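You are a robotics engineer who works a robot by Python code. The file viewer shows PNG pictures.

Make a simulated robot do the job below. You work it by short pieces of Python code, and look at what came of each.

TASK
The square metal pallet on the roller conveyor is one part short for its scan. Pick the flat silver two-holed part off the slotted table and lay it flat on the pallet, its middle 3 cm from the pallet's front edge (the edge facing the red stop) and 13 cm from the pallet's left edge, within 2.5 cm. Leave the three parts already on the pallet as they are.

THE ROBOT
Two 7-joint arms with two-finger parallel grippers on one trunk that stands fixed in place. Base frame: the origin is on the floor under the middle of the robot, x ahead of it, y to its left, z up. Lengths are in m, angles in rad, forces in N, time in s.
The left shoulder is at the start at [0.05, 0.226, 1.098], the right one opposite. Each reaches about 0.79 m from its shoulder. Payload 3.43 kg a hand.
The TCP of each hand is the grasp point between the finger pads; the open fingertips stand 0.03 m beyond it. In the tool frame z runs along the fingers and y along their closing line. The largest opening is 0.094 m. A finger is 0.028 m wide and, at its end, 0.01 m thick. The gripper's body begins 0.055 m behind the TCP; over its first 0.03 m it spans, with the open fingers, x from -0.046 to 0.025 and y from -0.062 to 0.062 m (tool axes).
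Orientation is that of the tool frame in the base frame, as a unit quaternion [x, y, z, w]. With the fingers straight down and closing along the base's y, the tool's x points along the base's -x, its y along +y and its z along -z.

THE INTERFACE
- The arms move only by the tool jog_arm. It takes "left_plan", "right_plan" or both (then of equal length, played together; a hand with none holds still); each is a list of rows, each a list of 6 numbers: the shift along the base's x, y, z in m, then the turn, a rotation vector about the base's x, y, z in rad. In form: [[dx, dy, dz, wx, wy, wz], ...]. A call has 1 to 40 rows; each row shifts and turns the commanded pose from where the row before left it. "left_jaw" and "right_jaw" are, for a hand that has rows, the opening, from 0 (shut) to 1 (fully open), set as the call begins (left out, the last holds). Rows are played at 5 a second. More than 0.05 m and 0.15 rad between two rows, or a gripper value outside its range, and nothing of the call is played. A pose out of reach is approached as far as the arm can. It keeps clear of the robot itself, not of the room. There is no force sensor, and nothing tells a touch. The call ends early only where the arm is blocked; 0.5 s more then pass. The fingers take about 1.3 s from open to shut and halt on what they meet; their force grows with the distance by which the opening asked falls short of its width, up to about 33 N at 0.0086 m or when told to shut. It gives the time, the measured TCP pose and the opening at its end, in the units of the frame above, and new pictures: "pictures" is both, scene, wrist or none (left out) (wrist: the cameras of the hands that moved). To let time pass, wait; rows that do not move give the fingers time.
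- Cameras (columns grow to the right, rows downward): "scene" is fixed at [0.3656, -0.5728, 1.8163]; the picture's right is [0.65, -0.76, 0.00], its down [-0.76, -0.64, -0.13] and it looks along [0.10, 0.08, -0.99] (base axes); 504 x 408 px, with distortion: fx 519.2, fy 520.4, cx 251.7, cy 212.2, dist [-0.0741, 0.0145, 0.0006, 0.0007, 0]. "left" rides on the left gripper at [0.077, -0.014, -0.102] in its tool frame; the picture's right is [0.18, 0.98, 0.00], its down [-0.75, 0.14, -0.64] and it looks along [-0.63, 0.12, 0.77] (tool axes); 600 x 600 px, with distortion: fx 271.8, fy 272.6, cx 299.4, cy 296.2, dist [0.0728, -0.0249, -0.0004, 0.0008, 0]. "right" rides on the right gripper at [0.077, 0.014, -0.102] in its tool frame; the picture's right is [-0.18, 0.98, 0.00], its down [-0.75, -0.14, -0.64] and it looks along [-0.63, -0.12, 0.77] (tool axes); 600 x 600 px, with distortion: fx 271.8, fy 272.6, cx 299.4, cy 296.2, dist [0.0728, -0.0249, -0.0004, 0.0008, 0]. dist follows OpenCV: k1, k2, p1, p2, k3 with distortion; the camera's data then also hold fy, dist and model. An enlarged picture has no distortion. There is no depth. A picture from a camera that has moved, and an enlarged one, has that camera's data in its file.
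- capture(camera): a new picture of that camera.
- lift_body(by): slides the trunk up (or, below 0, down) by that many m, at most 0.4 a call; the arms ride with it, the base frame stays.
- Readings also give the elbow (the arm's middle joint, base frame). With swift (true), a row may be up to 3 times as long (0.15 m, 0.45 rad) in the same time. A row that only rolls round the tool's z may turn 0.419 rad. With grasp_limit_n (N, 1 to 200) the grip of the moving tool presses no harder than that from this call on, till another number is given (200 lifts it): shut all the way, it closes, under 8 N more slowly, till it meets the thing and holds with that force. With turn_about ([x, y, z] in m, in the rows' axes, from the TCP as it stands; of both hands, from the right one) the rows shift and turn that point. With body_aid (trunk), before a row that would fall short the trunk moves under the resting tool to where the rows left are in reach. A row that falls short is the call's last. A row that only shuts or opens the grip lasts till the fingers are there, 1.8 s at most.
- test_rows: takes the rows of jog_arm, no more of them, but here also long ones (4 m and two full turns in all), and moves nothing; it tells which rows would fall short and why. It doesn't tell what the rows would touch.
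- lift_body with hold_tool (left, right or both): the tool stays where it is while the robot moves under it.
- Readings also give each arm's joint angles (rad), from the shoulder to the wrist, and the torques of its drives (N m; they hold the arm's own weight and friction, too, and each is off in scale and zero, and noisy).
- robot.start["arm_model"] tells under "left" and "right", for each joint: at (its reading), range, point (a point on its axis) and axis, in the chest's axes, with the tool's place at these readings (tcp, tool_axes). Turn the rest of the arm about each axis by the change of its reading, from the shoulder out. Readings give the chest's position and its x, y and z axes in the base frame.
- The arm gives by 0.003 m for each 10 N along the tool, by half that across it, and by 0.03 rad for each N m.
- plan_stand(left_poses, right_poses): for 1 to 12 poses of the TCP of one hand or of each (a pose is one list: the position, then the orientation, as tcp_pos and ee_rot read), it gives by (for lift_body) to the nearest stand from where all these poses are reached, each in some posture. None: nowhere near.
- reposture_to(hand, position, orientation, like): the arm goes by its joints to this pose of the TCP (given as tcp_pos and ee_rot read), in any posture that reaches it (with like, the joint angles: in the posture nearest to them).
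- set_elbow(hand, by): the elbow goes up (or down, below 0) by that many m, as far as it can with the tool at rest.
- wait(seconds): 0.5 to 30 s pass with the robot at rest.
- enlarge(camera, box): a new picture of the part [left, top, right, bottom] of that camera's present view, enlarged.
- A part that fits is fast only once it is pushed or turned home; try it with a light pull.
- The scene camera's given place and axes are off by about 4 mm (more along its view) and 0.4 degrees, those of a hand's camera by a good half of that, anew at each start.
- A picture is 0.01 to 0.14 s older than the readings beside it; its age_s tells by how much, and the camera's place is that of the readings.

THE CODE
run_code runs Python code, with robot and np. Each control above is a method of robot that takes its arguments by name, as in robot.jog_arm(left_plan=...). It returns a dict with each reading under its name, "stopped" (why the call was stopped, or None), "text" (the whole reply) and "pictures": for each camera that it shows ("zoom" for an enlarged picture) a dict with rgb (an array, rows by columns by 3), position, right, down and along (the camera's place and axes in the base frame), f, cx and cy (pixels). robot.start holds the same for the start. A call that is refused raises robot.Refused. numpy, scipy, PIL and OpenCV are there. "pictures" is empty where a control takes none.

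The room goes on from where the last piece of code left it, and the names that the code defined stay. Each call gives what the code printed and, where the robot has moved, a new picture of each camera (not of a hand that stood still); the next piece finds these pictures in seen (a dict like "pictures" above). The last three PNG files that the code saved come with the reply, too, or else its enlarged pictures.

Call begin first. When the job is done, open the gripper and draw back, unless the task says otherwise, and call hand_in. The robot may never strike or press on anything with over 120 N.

Request:
begin()

```text
The code runs in /workdir/runs/start0.
t: 0.0
left_tcp_pos: [0.4073, -0.0479, 1.1264]
left_ee_rot: [-0.001, 1.0, 0.0, 0.0]
left_gripper_width: 0.0941
left_joint angles: [2.014, 0.049, -1.419, 1.295, -1.176, 1.841, -1.805]
left_joint torques: [12.84, 1.77, 5.45, -2.18, 0.01, 0.07, -0.11]
left_elbow: [0.3245, 0.2204, 1.2261]
right_tcp_pos: [0.2928, -0.3696, 1.097]
right_ee_rot: [0.0, 1.0, 0.001, 0.0]
right_gripper_width: 0.0939
right_joint angles: [0.202, 1.908, 0.29, 2.07, -1.026, 1.819, -2.559]
right_joint torques: [4.28, 8.37, 4.9, -2.91, 0.0, 0.06, -0.05]
right_elbow: [0.048, -0.5128, 1.2026]
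trunk travel left (down, up): [-0.125, 0.142]
chest position: [0.0005, -0.0005, 1.0972]
chest axes: [[1.0, 0.0, 0.0], [0.0, 1.0, 0.0], [0.0, 0.0, 1.0]]
at 0 s; pictures: scene, right, left
```

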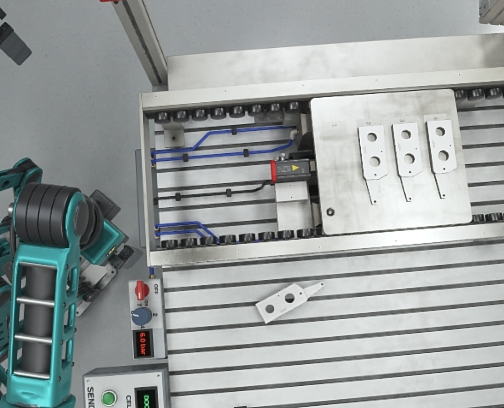

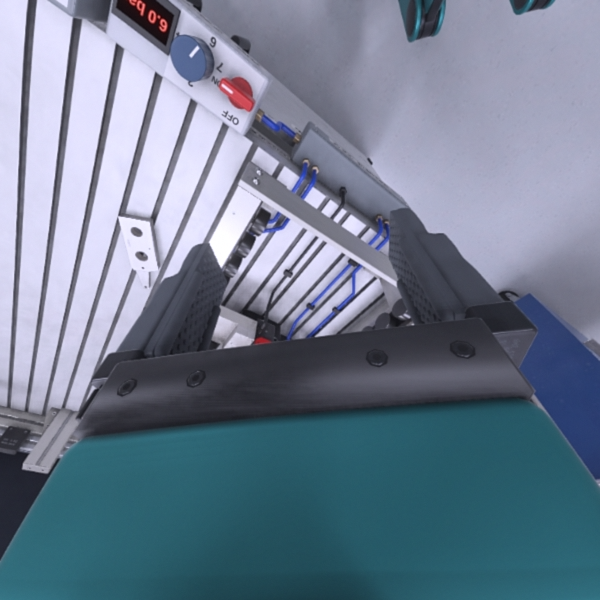

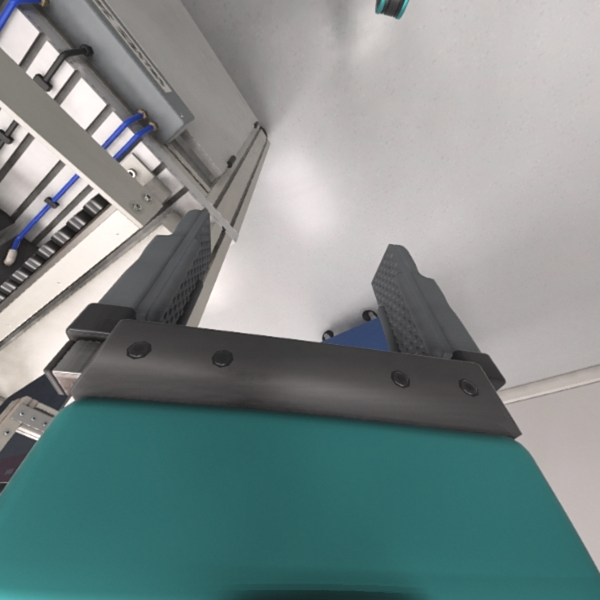

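```python
import json
print(robot.start.keys())
for k,v in robot.start['pictures'].items():
    print(k,{a:(b if a!='rgb' else b.shape) for a,b in v.items()})
print(robot.start['arm_model'])
from PIL import Image
z=robot.enlarge(camera='scene',box=[290,75,490,245])
print(z['text'])
Image.fromarray(z['pictures']['zoom']['rgb']).save('a.png')
z1=z
z=robot.enlarge(camera='scene',box=[240,260,340,340])
Image.fromarray(z['pictures']['zoom']['rgb']).save('b.png')
z2=z
z=robot.enlarge(camera='scene',box=[0,0,504,408])
Image.fromarray(z['pictures']['zoom']['rgb']).save('c.png')
z3=z
print({a:(b if a!='rgb' else b.shape) for a,b in z['pictures']['zoom'].items()})
```

```text
dict_keys(['stopped', 'text', 't', 'left_tcp_pos', 'left_ee_rot', 'left_gripper_width', 'left_joint angles', 'left_joint torques', 'left_elbow', 'right_tcp_pos', 'right_ee_rot', 'right_gripper_width', 'right_joint angles', 'right_joint torques', 'right_elbow', 'trunk travel left (down, up)', 'chest position', 'chest axes', 'pictures', 'arm_model'])
scene {'position': array([ 0.3656, -0.5728,  1.8163]), 'right': array([ 0.6468, -0.7627,  0.    ]), 'down': array([-0.7563, -0.6414, -0.129 ]), 'along': array([ 0.0984,  0.0834, -0.9916]), 'f': 519.2, 'cx': 251.7, 'cy': 212.2, 'fy': 520.4, 'dist': array([-0.0741,  0.0145,  0.0006,  0.0007,  0.    ]), 'model': 'radial', 'age_s': 0.1, 'rgb': (408, 504, 3)}
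right {'position': array([ 0.2167, -0.354 ,  1.2015]), 'right': array([0.1836, 0.983 , 0.001 ]), 'down': array([ 0.7533, -0.1414,  0.6423]), 'along': array([ 0.6315, -0.1172, -0.7665]), 'f': 271.8, 'cx': 299.4, 'cy': 296.2, 'fy': 272.6, 'dist': array([ 0.0728, -0.0249, -0.0004,  0.0008,  0.    ]), 'model': 'radial', 'age_s': 0.049, 'rgb': (600, 600, 3)}
left {'position': array([ 0.3293, -0.0629,  1.2286]), 'right': array([-0.1854,  0.9827,  0.001 ]), 'down': array([0.7536, 0.1415, 0.6419]), 'along': array([ 0.6307,  0.1198, -0.7668]), 'f': 271.8, 'cx': 299.4, 'cy': 296.2, 'fy': 272.6, 'dist': array([ 0.0728, -0.0249, -0.0004,  0.0008,  0.    ]), 'model': 'radial', 'age_s': 0.04, 'rgb': (600, 600, 3)}
{'left': {'at': [2.01481, 0.04922, -1.4186, 1.29573, -1.1767, 1.84167, -1.8045], 'range': [[-1.15192, 2.96706], [-0.40143, 2.56563], [-2.56563, 2.56563], [0.03491, 2.51327], [-2.86234, 2.86234], [-2.00713, 2.00713], [-3.00197, 3.00197]], 'point': [[0.05, 0.1612, 0.0], [0.05, 0.2256, 0.0], [0.1322, 0.2301, 0.0391], [0.3236, 0.2208, 0.1335], [0.3622, 0.139, 0.1661], [0.4071, -0.0483, 0.2198], [0.4071, -0.0483, 0.1648]], 'axis': [[0.0, -1.0, 0.0], [-0.4296, 0.0, 0.903], [-0.9019, -0.0492, -0.429], [0.4313, -0.1513, -0.8894], [-0.2246, 0.9368, -0.2683], [0.9724, 0.2332, 0.0002], [-0.0003, 0.0007, 1.0]], 'slides': [False, False, False, False, False, False, False], 'tcp': [0.4072, -0.0484, 0.0298], 'tool_axes': [[-1.0, -0.0016, -0.0003], [-0.0016, 1.0, -0.0007], [0.0003, -0.0007, -1.0]]}, 'right': {'at': [0.20176, 1.90834, 0.28955, 2.06944, -1.02538, 1.81846, -2.5583], 'range': [[-1.15192, 2.96706], [-0.40143, 2.56563], [-2.56563, 2.56563], [0.03491, 2.51327], [-2.86234, 2.86234], [-2.00713, 2.00713], [-3.00197, 3.00197]], 'point': [[0.05, -0.1612, 0.0], [0.05, -0.2256, 0.0], [0.044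, -0.3116, 0.0296], [0.0475, -0.5104, 0.1077], [0.1309, -0.4758, 0.1408], [0.2927, -0.369, 0.1899], [0.2927, -0.369, 0.1349]], 'axis': [[0.0, -1.0, 0.0], [-0.9797, 0.0, -0.2004], [-0.0664, -0.9435, 0.3245], [-0.4609, 0.3175, 0.8287], [0.809, 0.5343, 0.2453], [-0.5511, 0.8345, -0.0002], [0.0002, -0.0001, -1.0]], 'slides': [False, False, False, False, False, False, False], 'tcp': [0.2927, -0.369, -0.0001], 'tool_axes': [[-1.0, -0.0003, -0.0002], [-0.0003, 1.0, -0.0001], [0.0002, -0.0001, -1.0]]}}
2.36 times; it has an f, cx and cy of its own
{'position': array([ 0.3656, -0.5728,  1.8163]), 'right': array([ 0.6468, -0.7627,  0.    ]), 'down': array([-0.7563, -0.6414, -0.129 ]), 'along': array([ 0.0984,  0.0834, -0.9916]), 'f': 503.8, 'cx': 252.0, 'cy': 212.7, 'age_s': 0.1, 'rgb': (408, 504, 3)}
at 0 s; pictures: a.png, b.png, c.png
```

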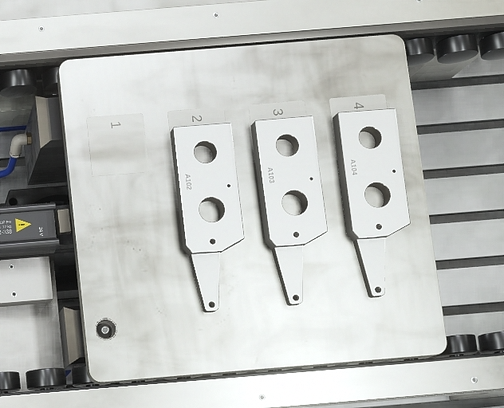

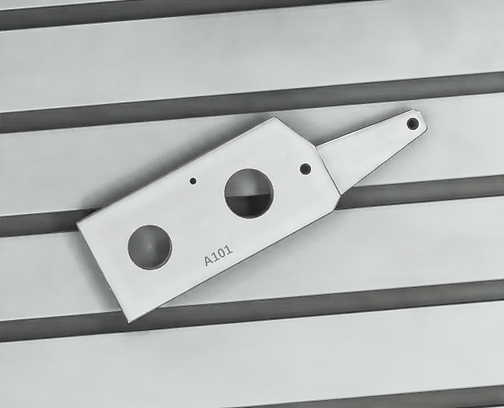

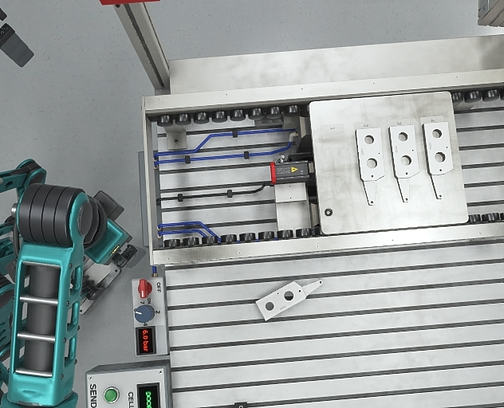

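```python
import cv2
from scipy.spatial.transform import Rotation as R
def ray(p,u,v):
    K=np.array([[p['f'],0,p['cx']],[0,p.get('fy',p['f']),p['cy']],[0,0,1]])
    if 'dist' in p:
        x,y=cv2.undistortPoints(np.array([[[u,v]]],float),K,np.array(p['dist'],float))[0,0]
    else:
        x,y=(u-K[0,2])/K[0,0],(v-K[1,2])/K[1,1]
    d=x*np.array(p['right'])+y*np.array(p['down'])+np.array(p['along'])
    return np.array(p['position']),d/np.linalg.norm(d)
def onz(p,u,v,z):
    o,d=ray(p,u,v); return o+d*(z-o[2])/d[2]
def tri(*obs):
    A=np.zeros((3,3));b=np.zeros(3);rs=[]
    for p,u,v in obs:
        o,d=ray(p,u,v);M=np.eye(3)-np.outer(d,d);A+=M;b+=M@o;rs.append((o,M))
    X=np.linalg.solve(A,b)
    return X.round(4),[round(float(np.linalg.norm(M@(X-o))),4) for o,M in rs]
def proj(p,X):
    d=np.array(X)-p['position'];c=np.array([d@p['right'],d@p['down'],d@p['along']])
    K=np.array([[p['f'],0,p['cx']],[0,p.get('fy',p['f']),p['cy']],[0,0,1]])
    return cv2.projectPoints(c.reshape(1,3),np.zeros(3),np.zeros(3),K,np.array(p.get('dist',np.zeros(5)),float))[0].ravel()
def zoom(cam,box,name):
    z=robot.enlarge(camera=cam,box=box)['pictures']['zoom']
    Image.fromarray(z['rgb']).save(name); return z
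zr=zoom('right',[90,200,190,310],'a.png')
zr2=zoom('right',[100,0,420,320],'b.png')
zl=zoom('left',[0,0,300,340],'c.png')
Z1=z1['pictures']['zoom'];Z2=z2['pictures']['zoom'];Z3=z3['pictures']['zoom']
```

```text
at 0 s; pictures: a.png, b.png, c.png
```

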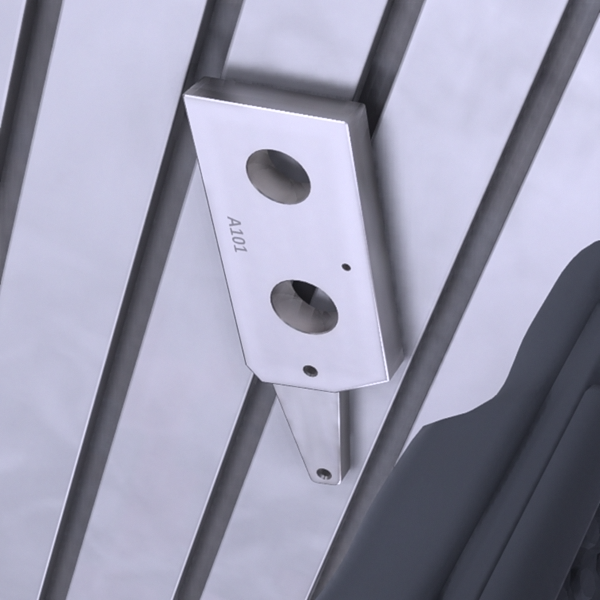

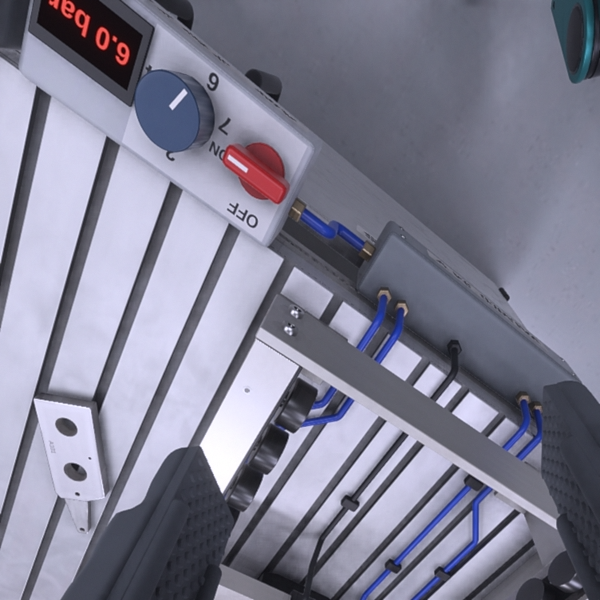

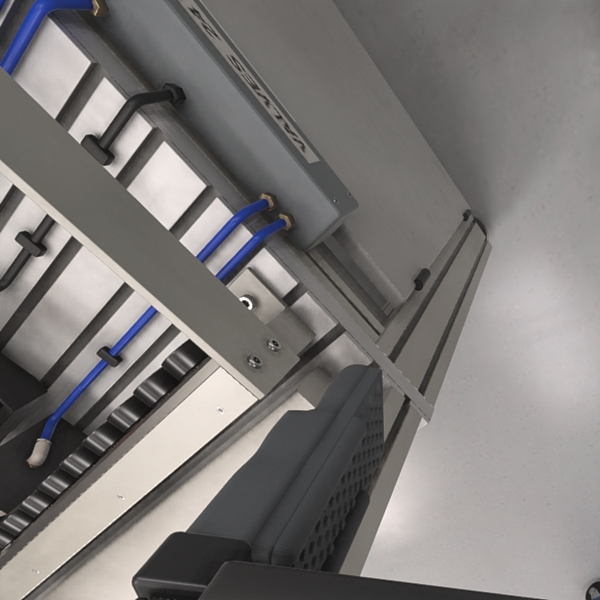

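```python
pts={'h1':((149.5,247),(278.5,176.5)),'h2':((249,192.5),(304.5,306)),'s1':((193,181),(346,267)),'s2':((305.5,169),(310,371)),'tip':((412.5,124),(324,473)),
'cA':((129,322),(185,96)),'cB':((77,224),(347,122)),'cC':((274,117),(388,380))}
for k,(a,b) in pts.items(): print(k,tri((Z2,*a),(zr,*b)))
for z in (0.85,0.9,0.95):
    print(z,[onz(Z1,u,v,z).round(3) for u,v in [(58,58),(404,33),(447,353),(89,384)]])
```

```text
h1 (array([ 0.3535, -0.6293,  0.8265]), [0.0083, 0.0083])
h2 (array([ 0.3927, -0.6446,  0.8265]), [0.0081, 0.0081])
s1 (array([ 0.3825, -0.6256,  0.8273]), [0.0083, 0.0083])
s2 (array([ 0.4131, -0.6549,  0.8271]), [0.0083, 0.0083])
tip (array([ 0.4523, -0.6753,  0.8226]), [0.0082, 0.0082])
cA (array([ 0.328 , -0.6415,  0.8251]), [0.0087, 0.0087])
cB (array([ 0.3425, -0.603 ,  0.8263]), [0.0084, 0.0084])
cC (array([ 0.4201, -0.6333,  0.8279]), [0.0082, 0.0082])
0.85 [array([ 0.706, -0.433,  0.85 ]), array([ 0.906, -0.636,  0.85 ]), array([ 0.718, -0.822,  0.85 ]), array([ 0.515, -0.621,  0.85 ])]
0.9 [array([ 0.688, -0.44 ,  0.9  ]), array([ 0.878, -0.632,  0.9  ]), array([ 0.7  , -0.809,  0.9  ]), array([ 0.507, -0.619,  0.9  ])]
0.95 [array([ 0.671, -0.447,  0.95 ]), array([ 0.85 , -0.629,  0.95 ]), array([ 0.681, -0.796,  0.95 ]), array([ 0.5  , -0.616,  0.95 ])]
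at 0 s; pictures: none, as the robot has not moved
```

```python
st={'r':robot.start}
def cur():
    r=st['r']; return np.array(r['right_tcp_pos']),R.from_quat(r['right_ee_rot'])
R0=R.from_quat([0,1,0,0])
def ori(yaw,pitch=0):
    return R.from_euler('z',yaw,degrees=True)*R.from_euler('y',pitch,degrees=True)*R0
cmd={'p':cur()[0],'R':cur()[1]}
def rows(p,Rn,step=0.03,astep=0.1):
    dp=np.array(p)-cmd['p'];w=(Rn*cmd['R'].inv()).as_rotvec()
    n=int(max(1,np.ceil(np.linalg.norm(dp)/step),np.ceil(np.linalg.norm(w)/astep)))
    return [list(map(float,np.r_[dp/n,w/n]))]*n
def go(p,Rn=None,step=0.03,astep=0.1,**kw):
    if Rn is None: Rn=cmd['R']
    rw=rows(p,Rn,step,astep)
    r=robot.jog_arm(right_plan=rw,**kw); st['r']=r
    if r['stopped']:
        print('STOPPED',r['text']); cmd['p'],cmd['R']=cur()
    else:
        cmd['p']=np.array(p,float);cmd['R']=Rn
    pc,Rc=cur()
    print('tcp',pc,'err',(pc-p).round(4),'rot err',(Rc*Rn.inv()).as_rotvec().round(3),'w',r['right_gripper_width'],'q',r['right_joint angles'],'elbow',r['right_elbow'])
    return r
print(robot.test_rows(right_plan=rows([0.37,-0.6,1.06],ori(-24)))['text'])
r=go([0.37,-0.6,1.06],ori(-24))
```

```text
every row is in reach
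tcp [ 0.3709 -0.6009  1.0596] err [ 0.0009 -0.0009 -0.0004] rot err [ 0.001 -0.004  0.004] w 0.0939 q [-0.209, 1.965, 0.197, 1.199, -1.199, 1.679, -2.997] elbow [0.0931, -0.5027, 1.2126]
at 2 s; pictures: scene, right
```

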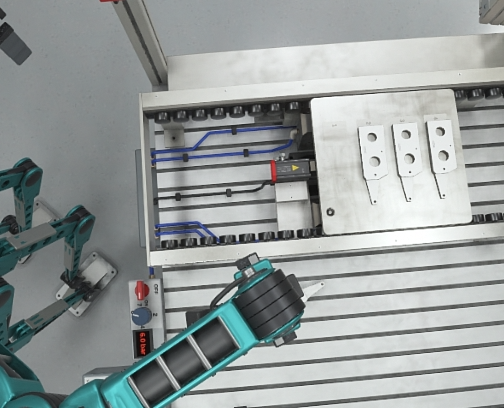

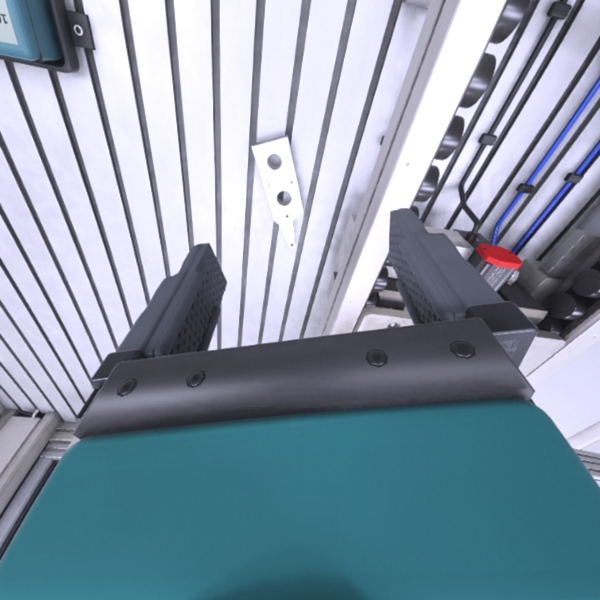

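```python
zr3=zoom('right',[220,130,340,255],'a.png')
zr4=zoom('right',[340,130,600,390],'b.png')
```

```text
at 2 s; pictures: a.png, b.png
```

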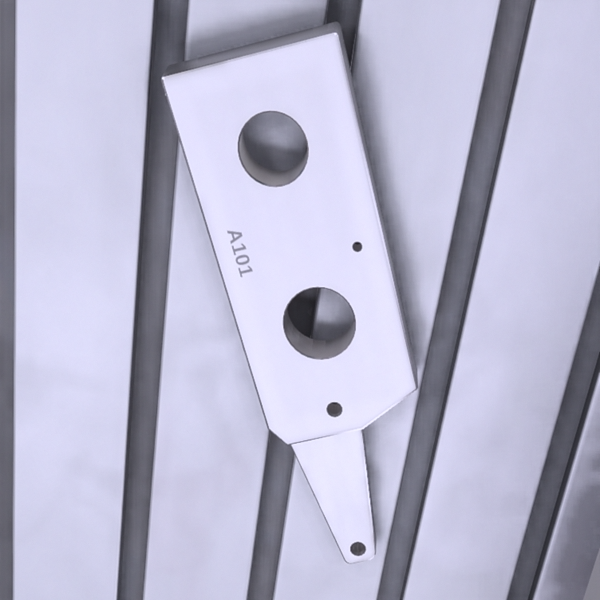

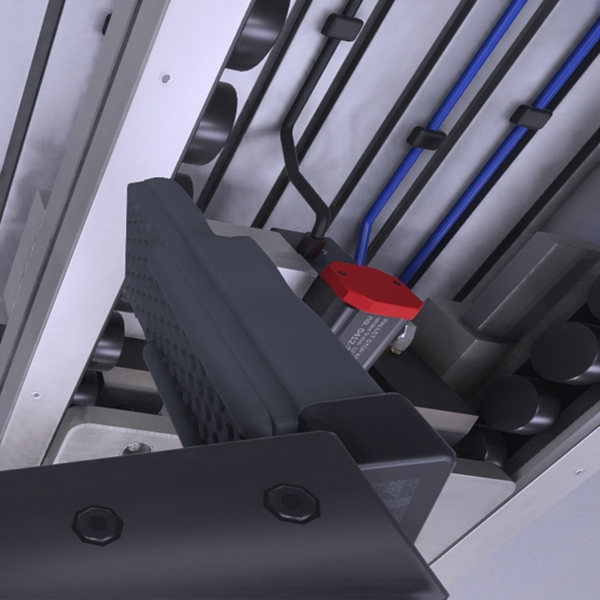

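```python
p3={'h1':(273,148.5),'h2':(319.5,323),'s1':(357.5,246.5),'s2':(334.5,409),'tip':(358,548.5),'cA':(163,77),'cB':(337,33),'cC':(416,389)}
for k in p3: print(k,tri((zr3,*p3[k]),(zr,*pts[k][1])), tri((zr3,*p3[k]),(Z2,*pts[k][0])))
print(robot.test_rows(right_plan=rows([0.60,-0.56,1.1],ori(-133)))['text'])
```

```text
h1 (array([ 0.3629, -0.6298,  0.8195]), [0.0003, 0.0003]) (array([ 0.3514, -0.6262,  0.8623]), [0.0068, 0.0068])
h2 (array([ 0.4027, -0.6457,  0.8189]), [0.0002, 0.0002]) (array([ 0.389 , -0.6419,  0.8546]), [0.0063, 0.0063])
s1 (array([ 0.3926, -0.6265,  0.8195]), [0.0003, 0.0003]) (array([ 0.3784, -0.6231,  0.8628]), [0.0061, 0.0061])
s2 (array([ 0.4235, -0.656 ,  0.8196]), [0.0004, 0.0004]) (array([ 0.4089, -0.6523,  0.8514]), [0.0063, 0.0063])
tip (array([ 0.4637, -0.6772,  0.8143]), [0.0003, 0.0003]) (array([ 0.4474, -0.6728,  0.8427]), [0.0062, 0.0062])
cA (array([ 0.3367, -0.6411,  0.8199]), [0.0004, 0.0004]) (array([ 0.3276, -0.639 ,  0.8492]), [0.0078, 0.0078])
cB (array([ 0.352 , -0.6033,  0.8187]), [0.0002, 0.0002]) (array([ 0.3402, -0.6002,  0.882 ]), [0.0062, 0.0062])
cC (array([ 0.4316, -0.6352,  0.8185]), [0.0003, 0.0003]) (array([ 0.4147, -0.6314,  0.8576]), [0.0055, 0.0055])
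right hand would fall short: row 12, 13, 14, 15, 16, 17, 18, 19, 20 (row 12: the arm is stretched; short by 0.005 m and 0.035 rad; no clear posture reaches the last pose from here; with body_aid the robot looks for a place from which the rows are in reach)
at 2 s; pictures: scene
```

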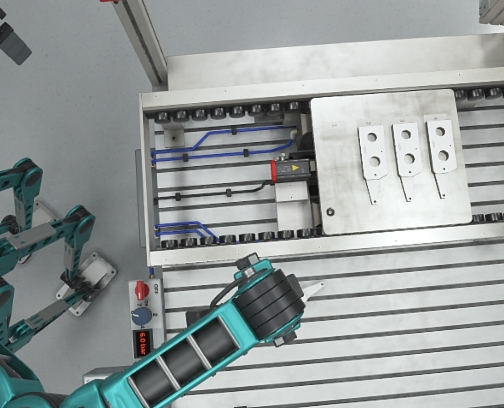

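```python
def lean(yaw,l,roll=0):
    # l>0: fingers point forward (along yaw), wrist behind
    return R.from_euler('z',yaw,degrees=True)*R.from_euler('x',roll,degrees=True)*R.from_euler('y',-l,degrees=True)*R0
print(lean(0,30).as_matrix().round(2))
for p,o in [([0.60,-0.56,1.08],lean(-45,30)),([0.62,-0.58,1.08],lean(-45,35)),([0.60,-0.56,1.08],lean(-133,0,30)),([0.60,-0.56,1.05],lean(-133,0,25))]:
    print(o.as_matrix()[:,2].round(2),robot.test_rows(right_plan=rows(p,o))['text'])
```

```text
[[-0.87  0.    0.5 ]
 [ 0.    1.    0.  ]
 [-0.5   0.   -0.87]]
[ 0.35 -0.35 -0.87] every row is in reach
[ 0.41 -0.41 -0.82] every row is in reach
[ 0.37 -0.34 -0.87] every row is in reach
[ 0.31 -0.29 -0.91] every row is in reach
at 2 s; pictures: scene
```

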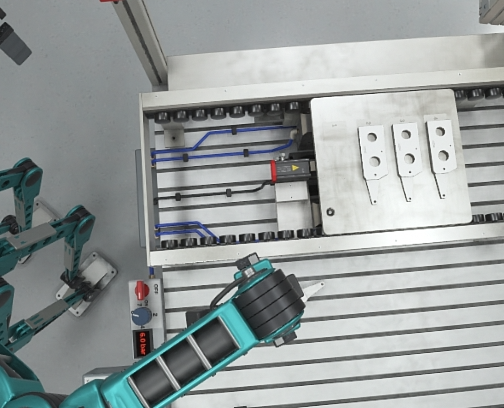

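```python
r=go([0.60,-0.56,1.08],lean(-45,30))
P1=seen if False else None
```

```text
tcp [ 0.5999 -0.5597  1.0806] err [-0.0001  0.0003  0.0006] rot err [-0.006  0.002 -0.001] w 0.0939 q [-0.897, 2.464, 0.44, 0.747, -1.058, 1.121, -2.522] elbow [0.2503, -0.4107, 1.2329]
at 4 s; pictures: scene, right
```

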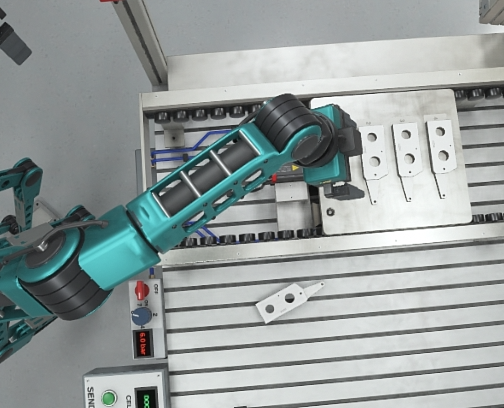

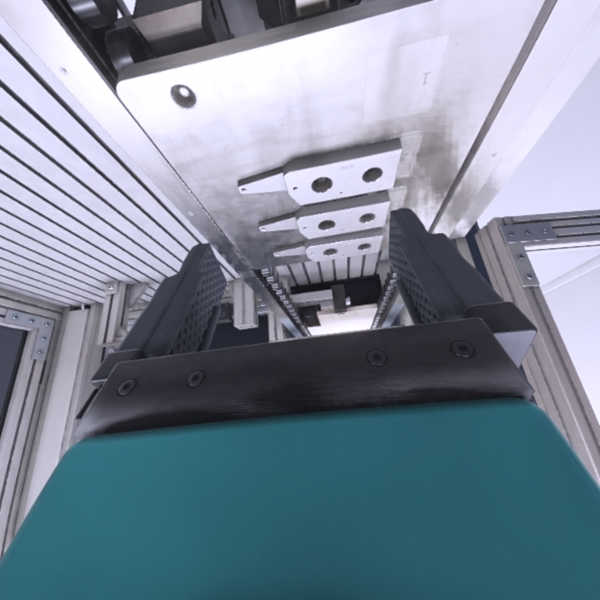

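```python
A0=seen['right']; 
A1=zoom('right',[100,0,450,350],'a.png')
A2=zoom('right',[225,100,425,300],'b.png')
print(A1['position'])
print(robot.test_rows(right_plan=rows([0.53,-0.47,1.12],lean(-45,8)))['text'])
r=go([0.53,-0.47,1.12],lean(-45,8))
```

```text
[ 0.527  -0.4656  1.1306]
every row is in reach
tcp [ 0.5295 -0.4701  1.1201] err [-0.0005 -0.0001  0.0001] rot err [ 0.    -0.003  0.002] w 0.0939 q [-0.717, 2.447, 0.531, 0.915, -0.941, 1.56, -2.443] elbow [0.2204, -0.4121, 1.2693]
at 6 s; pictures: scene, right, a.png, b.png
```

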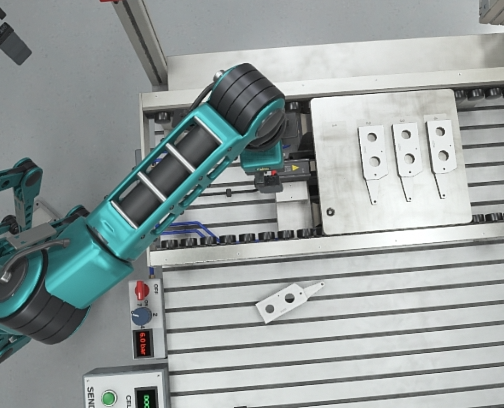

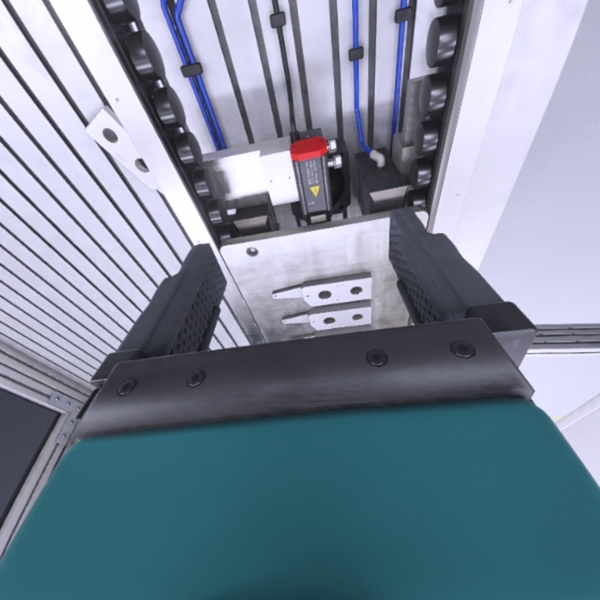

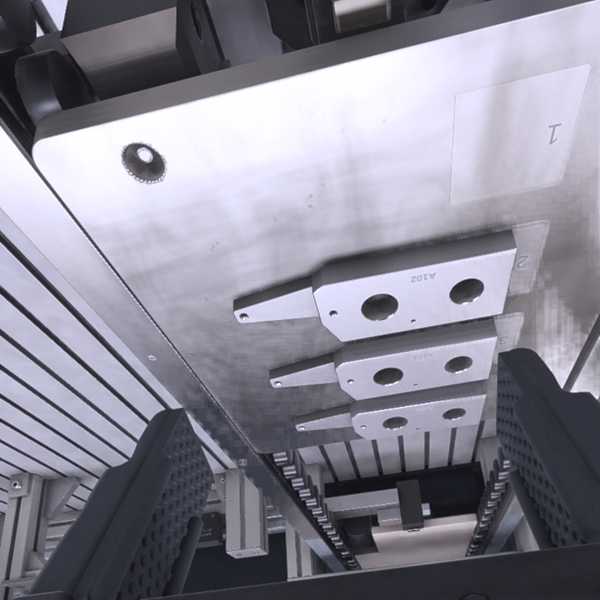

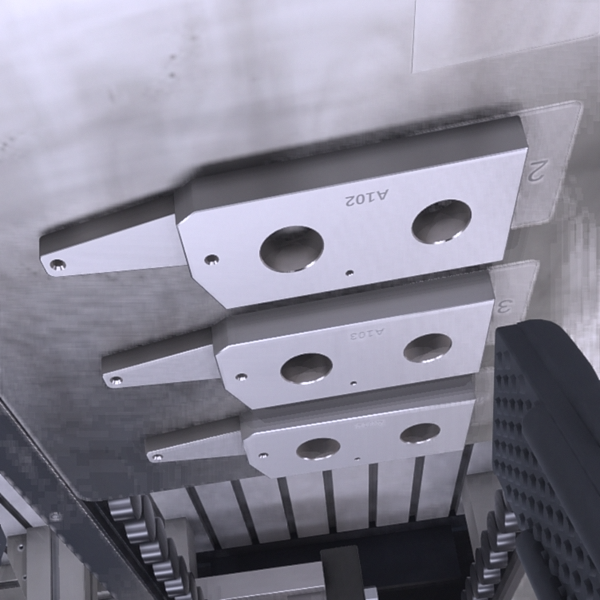

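```python
B0=seen['right']
B1=zoom('right',[205,125,445,365],'a.png')
B2=zoom('right',[260,230,400,370],'b.png')
B3=zoom('right',[270,120,440,290],'c.png')
```

```text
at 6 s; pictures: a.png, b.png, c.png
```

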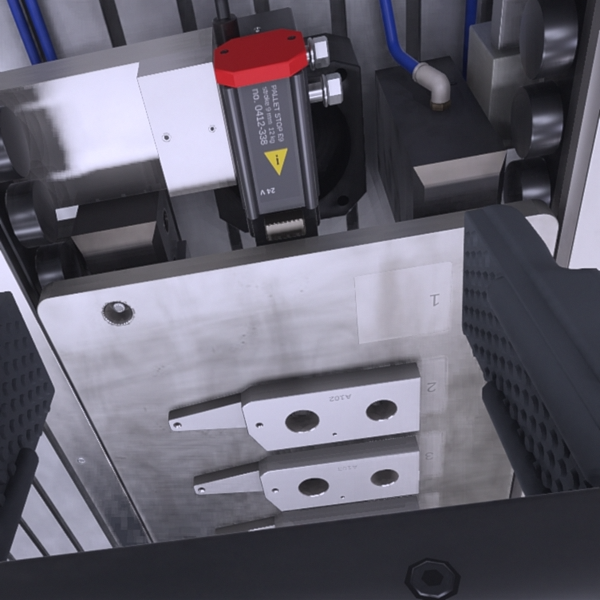

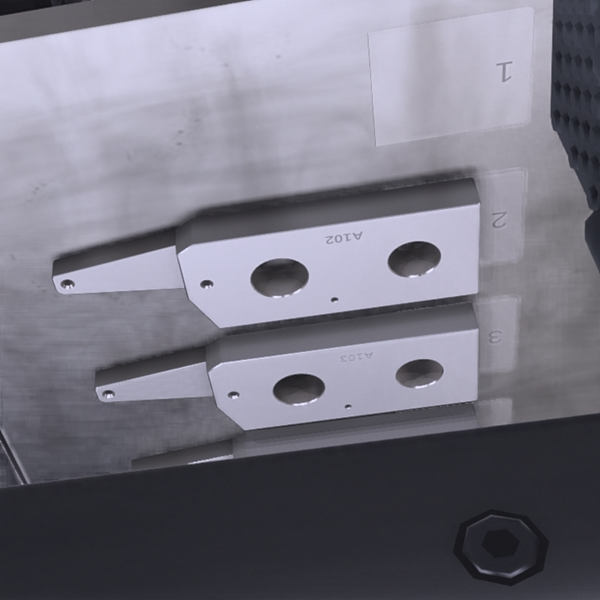

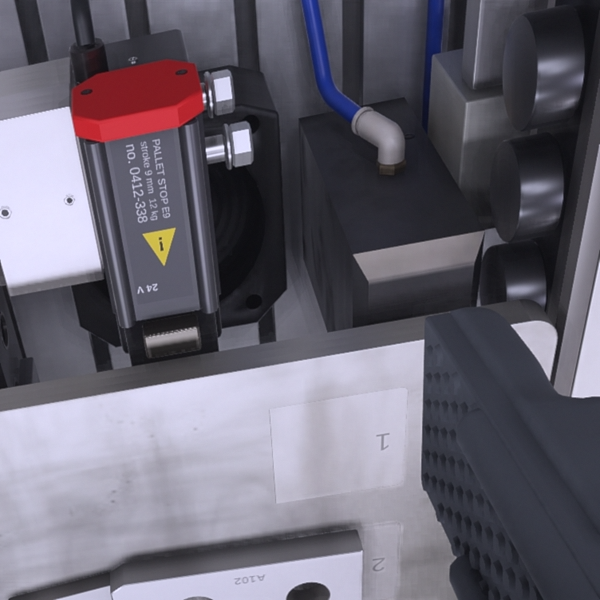

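```python
F={'2h1':[(A2,441.5,221.5),(B2,414,259),(Z1,204.5,152)],
'2h2':[(A2,292,249),(B2,279.5,277),(Z1,211.5,209)],
'2tip':[(A2,57.5,265),(B2,67.5,284.5),(Z1,211.5,304.5)],
'2s2':[(A2,211,260),(B2,207,284.5),(Z1,212.5,241)],
'3h1':[(A2,427.5,347.5),(B2,419.5,373.5),(Z1,287,145)],
'3tip':[(A2,117,380),(B2,108.5,394.5),(Z1,295,297.5)],
'bush':[(A1,143.5,162),(B1,118,313),(Z1,106,328)],
'lab1a':[(A1,455,94),(B2,368,32)],
'lab1b':[(A1,450,205),(B2,376,146)],
}
for k,o in F.items():
    print(k,tri(*o[:2]), tri(*o) if len(o)>2 else '')
for z in (0.92,0.94,0.96,0.98):
    print(z,[round(float(np.linalg.norm(onz(*F['2h1'][i],z)-onz(*F['2s2'][i],z))),4) for i in range(3)])
print(np.hypot(0.4235-0.3629,0.656-0.6298))
```

```text
2h1 (array([ 0.6912, -0.5661,  0.9638]), [0.0006, 0.0006]) (array([ 0.6866, -0.5678,  0.9642]), [0.0044, 0.0044, 0.0087])
2h2 (array([ 0.6527, -0.5863,  0.9752]), [0.0007, 0.0007]) (array([ 0.6593, -0.5989,  0.961 ]), [0.0049, 0.004, 0.0088])
2tip (array([ 0.6164, -0.6501,  0.9475]), [0.0007, 0.0007]) (array([ 0.6086, -0.6446,  0.9532]), [0.0051, 0.004, 0.0091])
2s2 (array([ 0.5999, -0.5551,  1.0275]), [0.0004, 0.0004]) (array([ 0.6423, -0.6147,  0.96  ]), [0.0049, 0.0041, 0.0089])
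3h1 (array([ 0.7305, -0.6056,  0.9659]), [0.0003, 0.0003]) (array([ 0.7292, -0.6097,  0.9632]), [0.0043, 0.0043, 0.0086])
3tip (array([ 0.6521, -0.6797,  0.9598]), [0.0007, 0.0007]) (array([ 0.6506, -0.6858,  0.9549]), [0.0054, 0.004, 0.0093])
bush (array([ 0.5529, -0.6019,  0.9403]), [0.0003, 0.0003]) (array([ 0.5485, -0.6004,  0.9415]), [0.0042, 0.004, 0.0081])
lab1a (array([ 0.6355, -0.5199,  0.9421]), [0.0005, 0.0005]) 
lab1b (array([ 0.6625, -0.5475,  0.947 ]), [0.0008, 0.0008]) 
0.92 [0.0815, 0.076, 0.0682]
0.94 [0.0738, 0.0708, 0.0667]
0.96 [0.066, 0.0656, 0.0651]
0.98 [0.0583, 0.0604, 0.0636]
0.06602120871356415
at 6 s; pictures: none, as the robot has not moved
```

```python
def zbelow(p,top,bot,ztop):
    T=onz(p,*top,ztop);o,d=ray(p,*bot)
    t=((T-o)[:2]@d[:2])/(d[:2]@d[:2]); return T.round(4),(o+t*d).round(4)
print(zbelow(A2,(527,147),(520,116),0.960))
print(zbelow(B2,(479,205),(473,178),0.960))
print(zbelow(zr,(185,96),(199,78),0.819),zbelow(zr,(347,122),(364,104),0.819),zbelow(zr,(388,380),(403,357),0.819))
zp=0.947
print('A front',[onz(A1,u,v,zp).round(4) for u,v in [(60,133),(300,72),(595,3)]])
print('B front',[onz(B1,u,v,zp).round(4) for u,v in [(60,296),(300,254),(460,227),(535,215)]])
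print('A right',[onz(A1,u,v,zp).round(4) for u,v in [(36,165),(150,325)]])
print('B right',[onz(B1,u,v,zp).round(4) for u,v in [(38,318),(140,510)]])
print('B left',[onz(B3,u,v,zp).round(4) for u,v in [(556,350),(553,390)]])
print('A left',[onz(A0,u,v,zp).round(4) for u,v in [(544,5),(433,226)]])
print('scene',[onz(Z1,u,v,zp).round(4) for u,v in [(58,58),(404,33),(447,353),(89,384)]])
for k in F: print(k,[onz(*o,0.960 if k[0] in '23' and 'tip' not in k else (0.955 if 'tip' in k else zp)).round(4) for o in F[k]])
```

```text
(array([ 0.695 , -0.5403,  0.96  ]), array([ 0.6952, -0.5399,  0.9495]))
(array([ 0.694, -0.54 ,  0.96 ]), array([ 0.6943, -0.5396,  0.9483]))
(array([ 0.3373, -0.6416,  0.819 ]), array([ 0.3364, -0.642 ,  0.8095])) (array([ 0.3521, -0.603 ,  0.819 ]), array([ 0.3521, -0.603 ,  0.8077])) (array([ 0.4316, -0.6348,  0.819 ]), array([ 0.4315, -0.6349,  0.8066]))
A front [array([ 0.5257, -0.6023,  0.947 ]), array([ 0.5856, -0.5421,  0.947 ]), array([ 0.6509, -0.4785,  0.947 ])]
B front [array([ 0.5237, -0.6023,  0.947 ]), array([ 0.6033, -0.5219,  0.947 ]), array([ 0.6531, -0.4722,  0.947 ]), array([ 0.6759, -0.45  ,  0.947 ])]
A right [array([ 0.5202, -0.6187,  0.947 ]), array([ 0.5777, -0.6819,  0.947 ])]
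B right [array([ 0.5203, -0.6202,  0.947 ]), array([ 0.638 , -0.7339,  0.947 ])]
B left [array([ 0.6925, -0.4508,  0.947 ]), array([ 0.7045, -0.4607,  0.947 ])]
A left [array([ 0.6958, -0.4521,  0.947 ]), array([ 0.8412, -0.5939,  0.947 ])]
scene [array([ 0.6717, -0.4467,  0.947 ]), array([ 0.8517, -0.6293,  0.947 ]), array([ 0.6824, -0.7972,  0.947 ]), array([ 0.5001, -0.6165,  0.947 ])]
2h1 [array([ 0.6957, -0.569 ,  0.96  ]), array([ 0.694 , -0.5681,  0.96  ]), array([ 0.681 , -0.5733,  0.96  ])]
2h2 [array([ 0.6656, -0.599 ,  0.96  ]), array([ 0.6636, -0.5977,  0.96  ]), array([ 0.6516, -0.6032,  0.96  ])]
2tip [array([ 0.6133, -0.6434,  0.955 ]), array([ 0.6117, -0.6421,  0.955 ]), array([ 0.599 , -0.6466,  0.955 ])]
2s2 [array([ 0.6478, -0.6145,  0.96  ]), array([ 0.6463, -0.6132,  0.96  ]), array([ 0.6338, -0.6182,  0.96  ])]
3h1 [array([ 0.7381, -0.6111,  0.96  ]), array([ 0.7364, -0.6102,  0.96  ]), array([ 0.7234, -0.6153,  0.96  ])]
3tip [array([ 0.6565, -0.6859,  0.955 ]), array([ 0.6546, -0.685 ,  0.955 ]), array([ 0.6413, -0.6887,  0.955 ])]
bush [array([ 0.5519, -0.5973,  0.947 ]), array([ 0.5509, -0.5964,  0.947 ]), array([ 0.5391, -0.6003,  0.947 ])]
lab1a [array([ 0.6333, -0.5185,  0.947 ]), array([ 0.6319, -0.5175,  0.947 ])]
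lab1b [array([ 0.6634, -0.5479,  0.947 ]), array([ 0.6615, -0.5471,  0.947 ])]
at 6 s; pictures: none, as the robot has not moved
```

```python
F0=np.array([0.6033,-0.5225]);U=np.array([np.cos(np.radians(45.1)),np.sin(np.radians(45.1))]);N=np.array([U[1],-U[0]])
def ST(X): 
    X=np.array(X);d=X[:2]-F0; return np.array([d@U,d@N,X[2]]).round(4)
def XY(s,t,z): return np.r_[F0+s*U+t*N,z]
B4=zoom('right',[0,0,260,260],'a.png')
Z4=zoom('scene',[130,200,370,394],'b.png')
Z5=zoom('scene',[60,260,260,408],'c.png')
print(ST(tri((A1,152,357),(B1,82,460))[0]))
for k in p3: print(k,ST(onz(zr3,*p3[k],0.819)))
```

```text
[-0.1481  0.1256  0.9401]
h1 [-0.246  -0.0945  0.819 ]
h2 [-0.2291 -0.0553  0.819 ]
s1 [-0.2227 -0.0759  0.819 ]
s2 [-0.2218 -0.033   0.819 ]
tip [-0.2087  0.0075  0.819 ]
cA [-0.2727 -0.1051  0.819 ]
cB [-0.2348 -0.1211  0.819 ]
cC [-0.2014 -0.0424  0.819 ]
at 6 s; pictures: a.png, b.png, c.png
```

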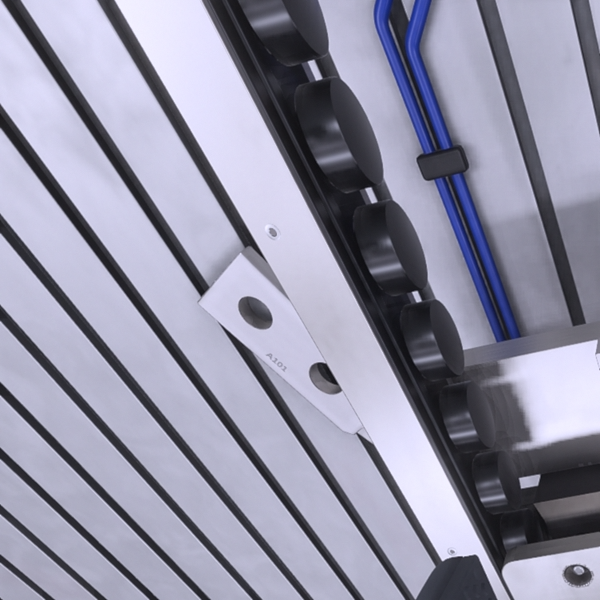

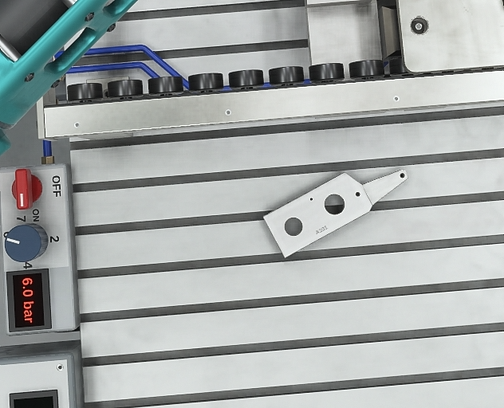

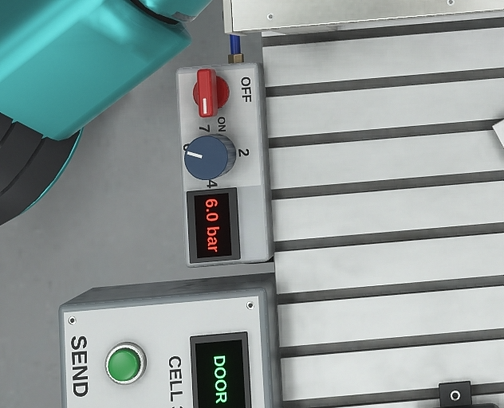

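```python
print('rivet1',[ST(x) if i==0 else x for i,x in enumerate(tri((B4,273,232),(zr4,166,78)))])
print('rivet2',[ST(x) if i==0 else x for i,x in enumerate(tri((B4,452,552),(zr4,36.5,395)))])
for zz in (0.94,0.948):
  print('outer edge',[ST(onz(B4,u,v,zz)) for u,v in [(113,0),(290,300),(420,530)]])
  print('outer edge2',[ST(onz(zr4,u,v,zz)) for u,v in [(160,0),(0,440)]])
print('h1',tri((B4,254.5,312.5),(zr3,*p3['h1']),(zr,*pts['h1'][1])))
print('cA',tri((B4,199,302),(zr3,*p3['cA']),(zr,*pts['cA'][1])))
print('red knob',tri((zr2,258,172),(Z5,207,92)),'blue',tri((zr2,169,108),(Z5,205,158)))
print(ST(tri((zr2,169,108),(Z5,205,158))[0]))
print('table edge',ST(onz(Z5,275,300,0.807)+[0.013,0.004,0]),'bracket',ST(onz(zr3 if 0 else Z5,455,396,0.81)+[0.013,0.004,0]))
print('send',[ (onz(Z5,125,362,z)+[0.013,0.004,0]).round(3) for z in (0.85,0.9,0.95)])
```

```text
rivet1 [array([-0.1458, -0.145 ,  0.946 ]), [0.0015, 0.0015]]
rivet2 [array([-0.1462, -0.0093,  0.9462]), [0.0012, 0.0012]]
outer edge [array([-0.157, -0.204,  0.94 ]), array([-0.1564, -0.1254,  0.94  ]), array([-0.1583, -0.0221,  0.94  ])]
outer edge2 [array([-0.1545, -0.1628,  0.94  ]), array([-0.1524,  0.0291,  0.94  ])]
outer edge [array([-0.1524, -0.2033,  0.948 ]), array([-0.1518, -0.127 ,  0.948 ]), array([-0.1537, -0.0268,  0.948 ])]
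outer edge2 [array([-0.1574, -0.1636,  0.948 ]), array([-0.1553,  0.0213,  0.948 ])]
h1 (array([ 0.3611, -0.6274,  0.8236]), [0.0017, 0.0018, 0.0007])
cA (array([ 0.3356, -0.639 ,  0.8226]), [0.0017, 0.0016, 0.0006])
red knob (array([ 0.2243, -0.4241,  0.8484]), [0.0079, 0.0079]) blue (array([ 0.1895, -0.4576,  0.8553]), [0.0081, 0.0081])
[-0.2461 -0.3389  0.8553]
table edge [-0.3545 -0.2996  0.807 ] bracket [-0.4354 -0.1684  0.81  ]
send [array([ 0.048, -0.508,  0.85 ]), array([ 0.065, -0.511,  0.9  ]), array([ 0.082, -0.515,  0.95 ])]
at 6 s; pictures: none, as the robot has not moved
```

```python
pc,Rc=cur()
def intool(p,u,v,ax,val,pc,Rc):
    o,d=ray(p,u,v);o=Rc.inv().apply(o-pc);d=Rc.inv().apply(d);return (o+d*(val-o[ax])/d[ax]).round(4)
for nm,uv in [('barL',(106,383)),('barR',(483,318)),('carR',(536,330)),('carL',(92,381))]: print(nm,intool(B0,*uv,2,-0.055,pc,Rc))
for nm,uv in [('tipL',(194,245)),('tipL2',(208,243)),('tipR',(391,211)),('tipR2',(409,209))]: print(nm,intool(B0,*uv,2,0.03,pc,Rc))
def tcp_for(tipxyz,o): return np.array(tipxyz)-o.as_matrix()[:,2]*0.03
def pose(p,o): return list(map(float,np.r_[p,o.as_quat()]))
for phi,psi,th in [(45,0,12),(45,0,14),(45,6,6),(45,8,6),(45,12,0),(45,14,0),(45,16,0),(50,12,0),(50,6,6)]:
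    o=lean(-134.9-psi,-phi,th);p=tcp_for(XY(-0.0155,0.029,0.951),o)
    w=p-o.as_matrix()[:,2]*0.19
    print(phi,psi,th,np.hypot(w[0]-0.05,w[1]+0.2256).round(4),w[2].round(3),robot.plan_stand(right_poses=[pose(p,o)])['text'])
for l in (10,20):
    o=lean(-22,l);p=tcp_for([0.381,-0.637,0.81],o)
    print(robot.test_rows(right_plan=rows(p,o))['text'])
```

```text
barL [ 0.0163 -0.0577 -0.055 ]
barR [ 0.0245  0.0483 -0.055 ]
carR [ 0.0179  0.0615 -0.055 ]
carL [ 0.0181 -0.061  -0.055 ]
tipL [ 0.0159 -0.057   0.03  ]
tipL2 [ 0.0157 -0.0491  0.03  ]
tipR [0.0157 0.0482 0.03  ]
tipR2 [0.015  0.0568 0.03  ]
45 0 12 0.5982 1.103 by: None
45 0 14 0.5929 1.102 by: None
45 6 6 0.5982 1.106 by: None
45 8 6 0.5929 1.106 by: None
45 12 0 0.5983 1.107 by: None
45 14 0 0.593 1.107 by: None
45 16 0 0.5878 1.107 by: None
50 12 0 0.5955 1.092 by: None
50 6 6 0.5982 1.092 by: None
every row is in reach
every row is in reach
at 6 s; pictures: scene
```

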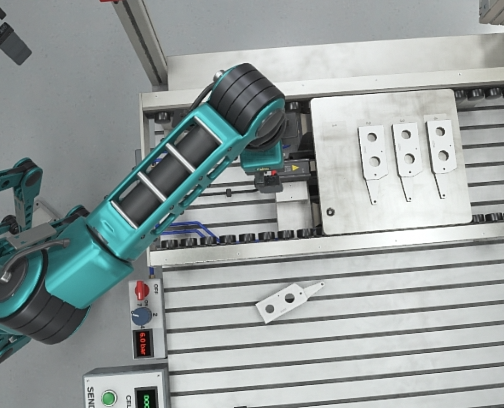

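```python
for phi,psi,th in [(45,16,0),(45,20,0),(45,24,0),(45,30,0),(30,0,14),(30,0,18),(30,0,22),(0,0,16),(0,0,18),(0,0,22),(0,0,26)]:
    o=lean(-134.9-psi,-phi,th);p=tcp_for(XY(-0.0155,0.029,0.951),o)
    w=p-o.as_matrix()[:,2]*0.19
    print(phi,psi,th,np.hypot(w[0]-0.05,w[1]+0.2256).round(4),w[2].round(3),robot.plan_stand(right_poses=[pose(p,o)])['text'],'|',robot.test_rows(right_plan=rows(p,o,0.1,0.3))['text'])
```

```text
45 16 0 0.5878 1.107 by: None | every row is in reach
45 20 0 0.5776 1.107 by: None | every row is in reach
45 24 0 0.5677 1.107 by: 0.0 | every row is in reach
45 30 0 0.5535 1.107 by: 0.0 | every row is in reach
30 0 14 0.587 1.136 by: None | every row is in reach
30 0 18 0.5742 1.132 by: None | every row is in reach
30 0 22 0.5618 1.128 by: 0.0 | every row is in reach
0 0 16 0.5932 1.162 by: None | right hand would fall short: row 6 (row 6: joint 1, 2 at its end (1 is at the shoulder); short by 0.013 m and 0.105 rad; another posture of the arm reaches the last pose; with body_aid the robot looks for a place from which the rows are in reach)
0 0 18 0.5861 1.16 by: None | every row is in reach
0 0 22 0.5723 1.155 by: None | every row is in reach
0 0 26 0.5589 1.149 by: 0.0 | every row is in reach
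at 6 s; pictures: scene
```

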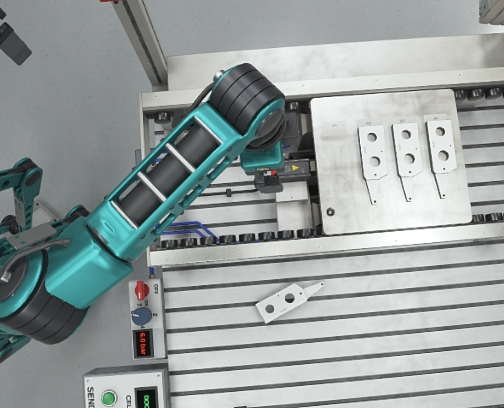

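```python
for phi,psi,th in [(45,14,0),(45,13,0),(45,12,0),(45,11,0),(50,12,0),(50,11,0),(50,10,0),(45,7,7),(45,6,6),(45,0,13)]:
    o=lean(-134.9-psi,-phi,th);p=tcp_for(XY(-0.0155,0.029,0.951),o)
    w=p-o.as_matrix()[:,2]*0.19
    print(phi,psi,th,np.hypot(w[0]-0.05,w[1]+0.2256).round(4),w[2].round(3),'|',robot.test_rows(right_plan=rows(p,o,0.05,0.15))['text'])
```

```text
45 14 0 0.593 1.107 | right hand would fall short: row 12, 14 (row 12: joint 1 at its end (1 is at the shoulder); short by 0.015 m and 0.14 rad; another posture of the arm reaches the last pose; with body_aid the robot looks for a place from which the rows are in reach)
45 13 0 0.5956 1.107 | right hand would fall short: row 11, 13 (row 11: joint 1 at its end (1 is at the shoulder); short by 0.015 m and 0.14 rad; another posture of the arm reaches the last pose; with body_aid the robot looks for a place from which the rows are in reach)
45 12 0 0.5983 1.107 | right hand would fall short: row 9, 11, 13 (row 9: joint 1 at its end (1 is at the shoulder); short by 0.006 m and 0.052 rad; another posture of the arm reaches the last pose; with body_aid the robot looks for a place from which the rows are in reach)
45 11 0 0.6009 1.107 | right hand would fall short: row 9, 11, 13 (row 9: joint 1 at its end (1 is at the shoulder); short by 0.016 m and 0.14 rad; no clear posture reaches the last pose from here; it does with the tool turned by [-0.157, -0.105, -0.192] rad about the base axes; with body_aid the robot looks for a place from which the rows are in reach)
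50 12 0 0.5955 1.092 | right hand would fall short: row 10, 12, 14 (row 10: joint 1 at its end (1 is at the shoulder); short by 0.01 m and 0.087 rad; another posture of the arm reaches the last pose; with body_aid the robot looks for a place from which the rows are in reach)
50 11 0 0.5983 1.092 | right hand would fall short: row 9, 11, 13 (row 9: joint 1 at its end (1 is at the shoulder); short by 0.008 m and 0.07 rad; another posture of the arm reaches the last pose; with body_aid the robot looks for a place from which the rows are in reach)
50 10 0 0.6012 1.092 | right hand would fall short: row 8, 10, 12 (row 8: joint 1 at its end (1 is at the shoulder); short by 0.011 m and 0.105 rad; no clear posture reaches the last pose from here; it does with the tool turned by [-0.14, -0.105, -0.192] rad about the base axes; with body_aid the robot looks for a place from which the rows are in reach)
45 7 7 0.5929 1.105 | right hand would fall short: row 12 (row 12: joint 1 at its end (1 is at the shoulder); short by 0.016 m and 0.14 rad; another posture of the arm reaches the last pose; with body_aid the robot looks for a place from which the rows are in reach)
45 6 6 0.5982 1.106 | right hand would fall short: row 10, 12 (row 10: joint 1 at its end (1 is at the shoulder); short by 0.009 m and 0.07 rad; another posture of the arm reaches the last pose; with body_aid the robot looks for a place from which the rows are in reach)
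45 0 13 0.5956 1.103 | right hand would fall short: row 10, 11, 12 (row 10: joint 1 at its end (1 is at the shoulder); short by 0.006 m and 0.052 rad; another posture of the arm reaches the last pose; with body_aid the robot looks for a place from which the rows are in reach)
at 6 s; pictures: scene
```

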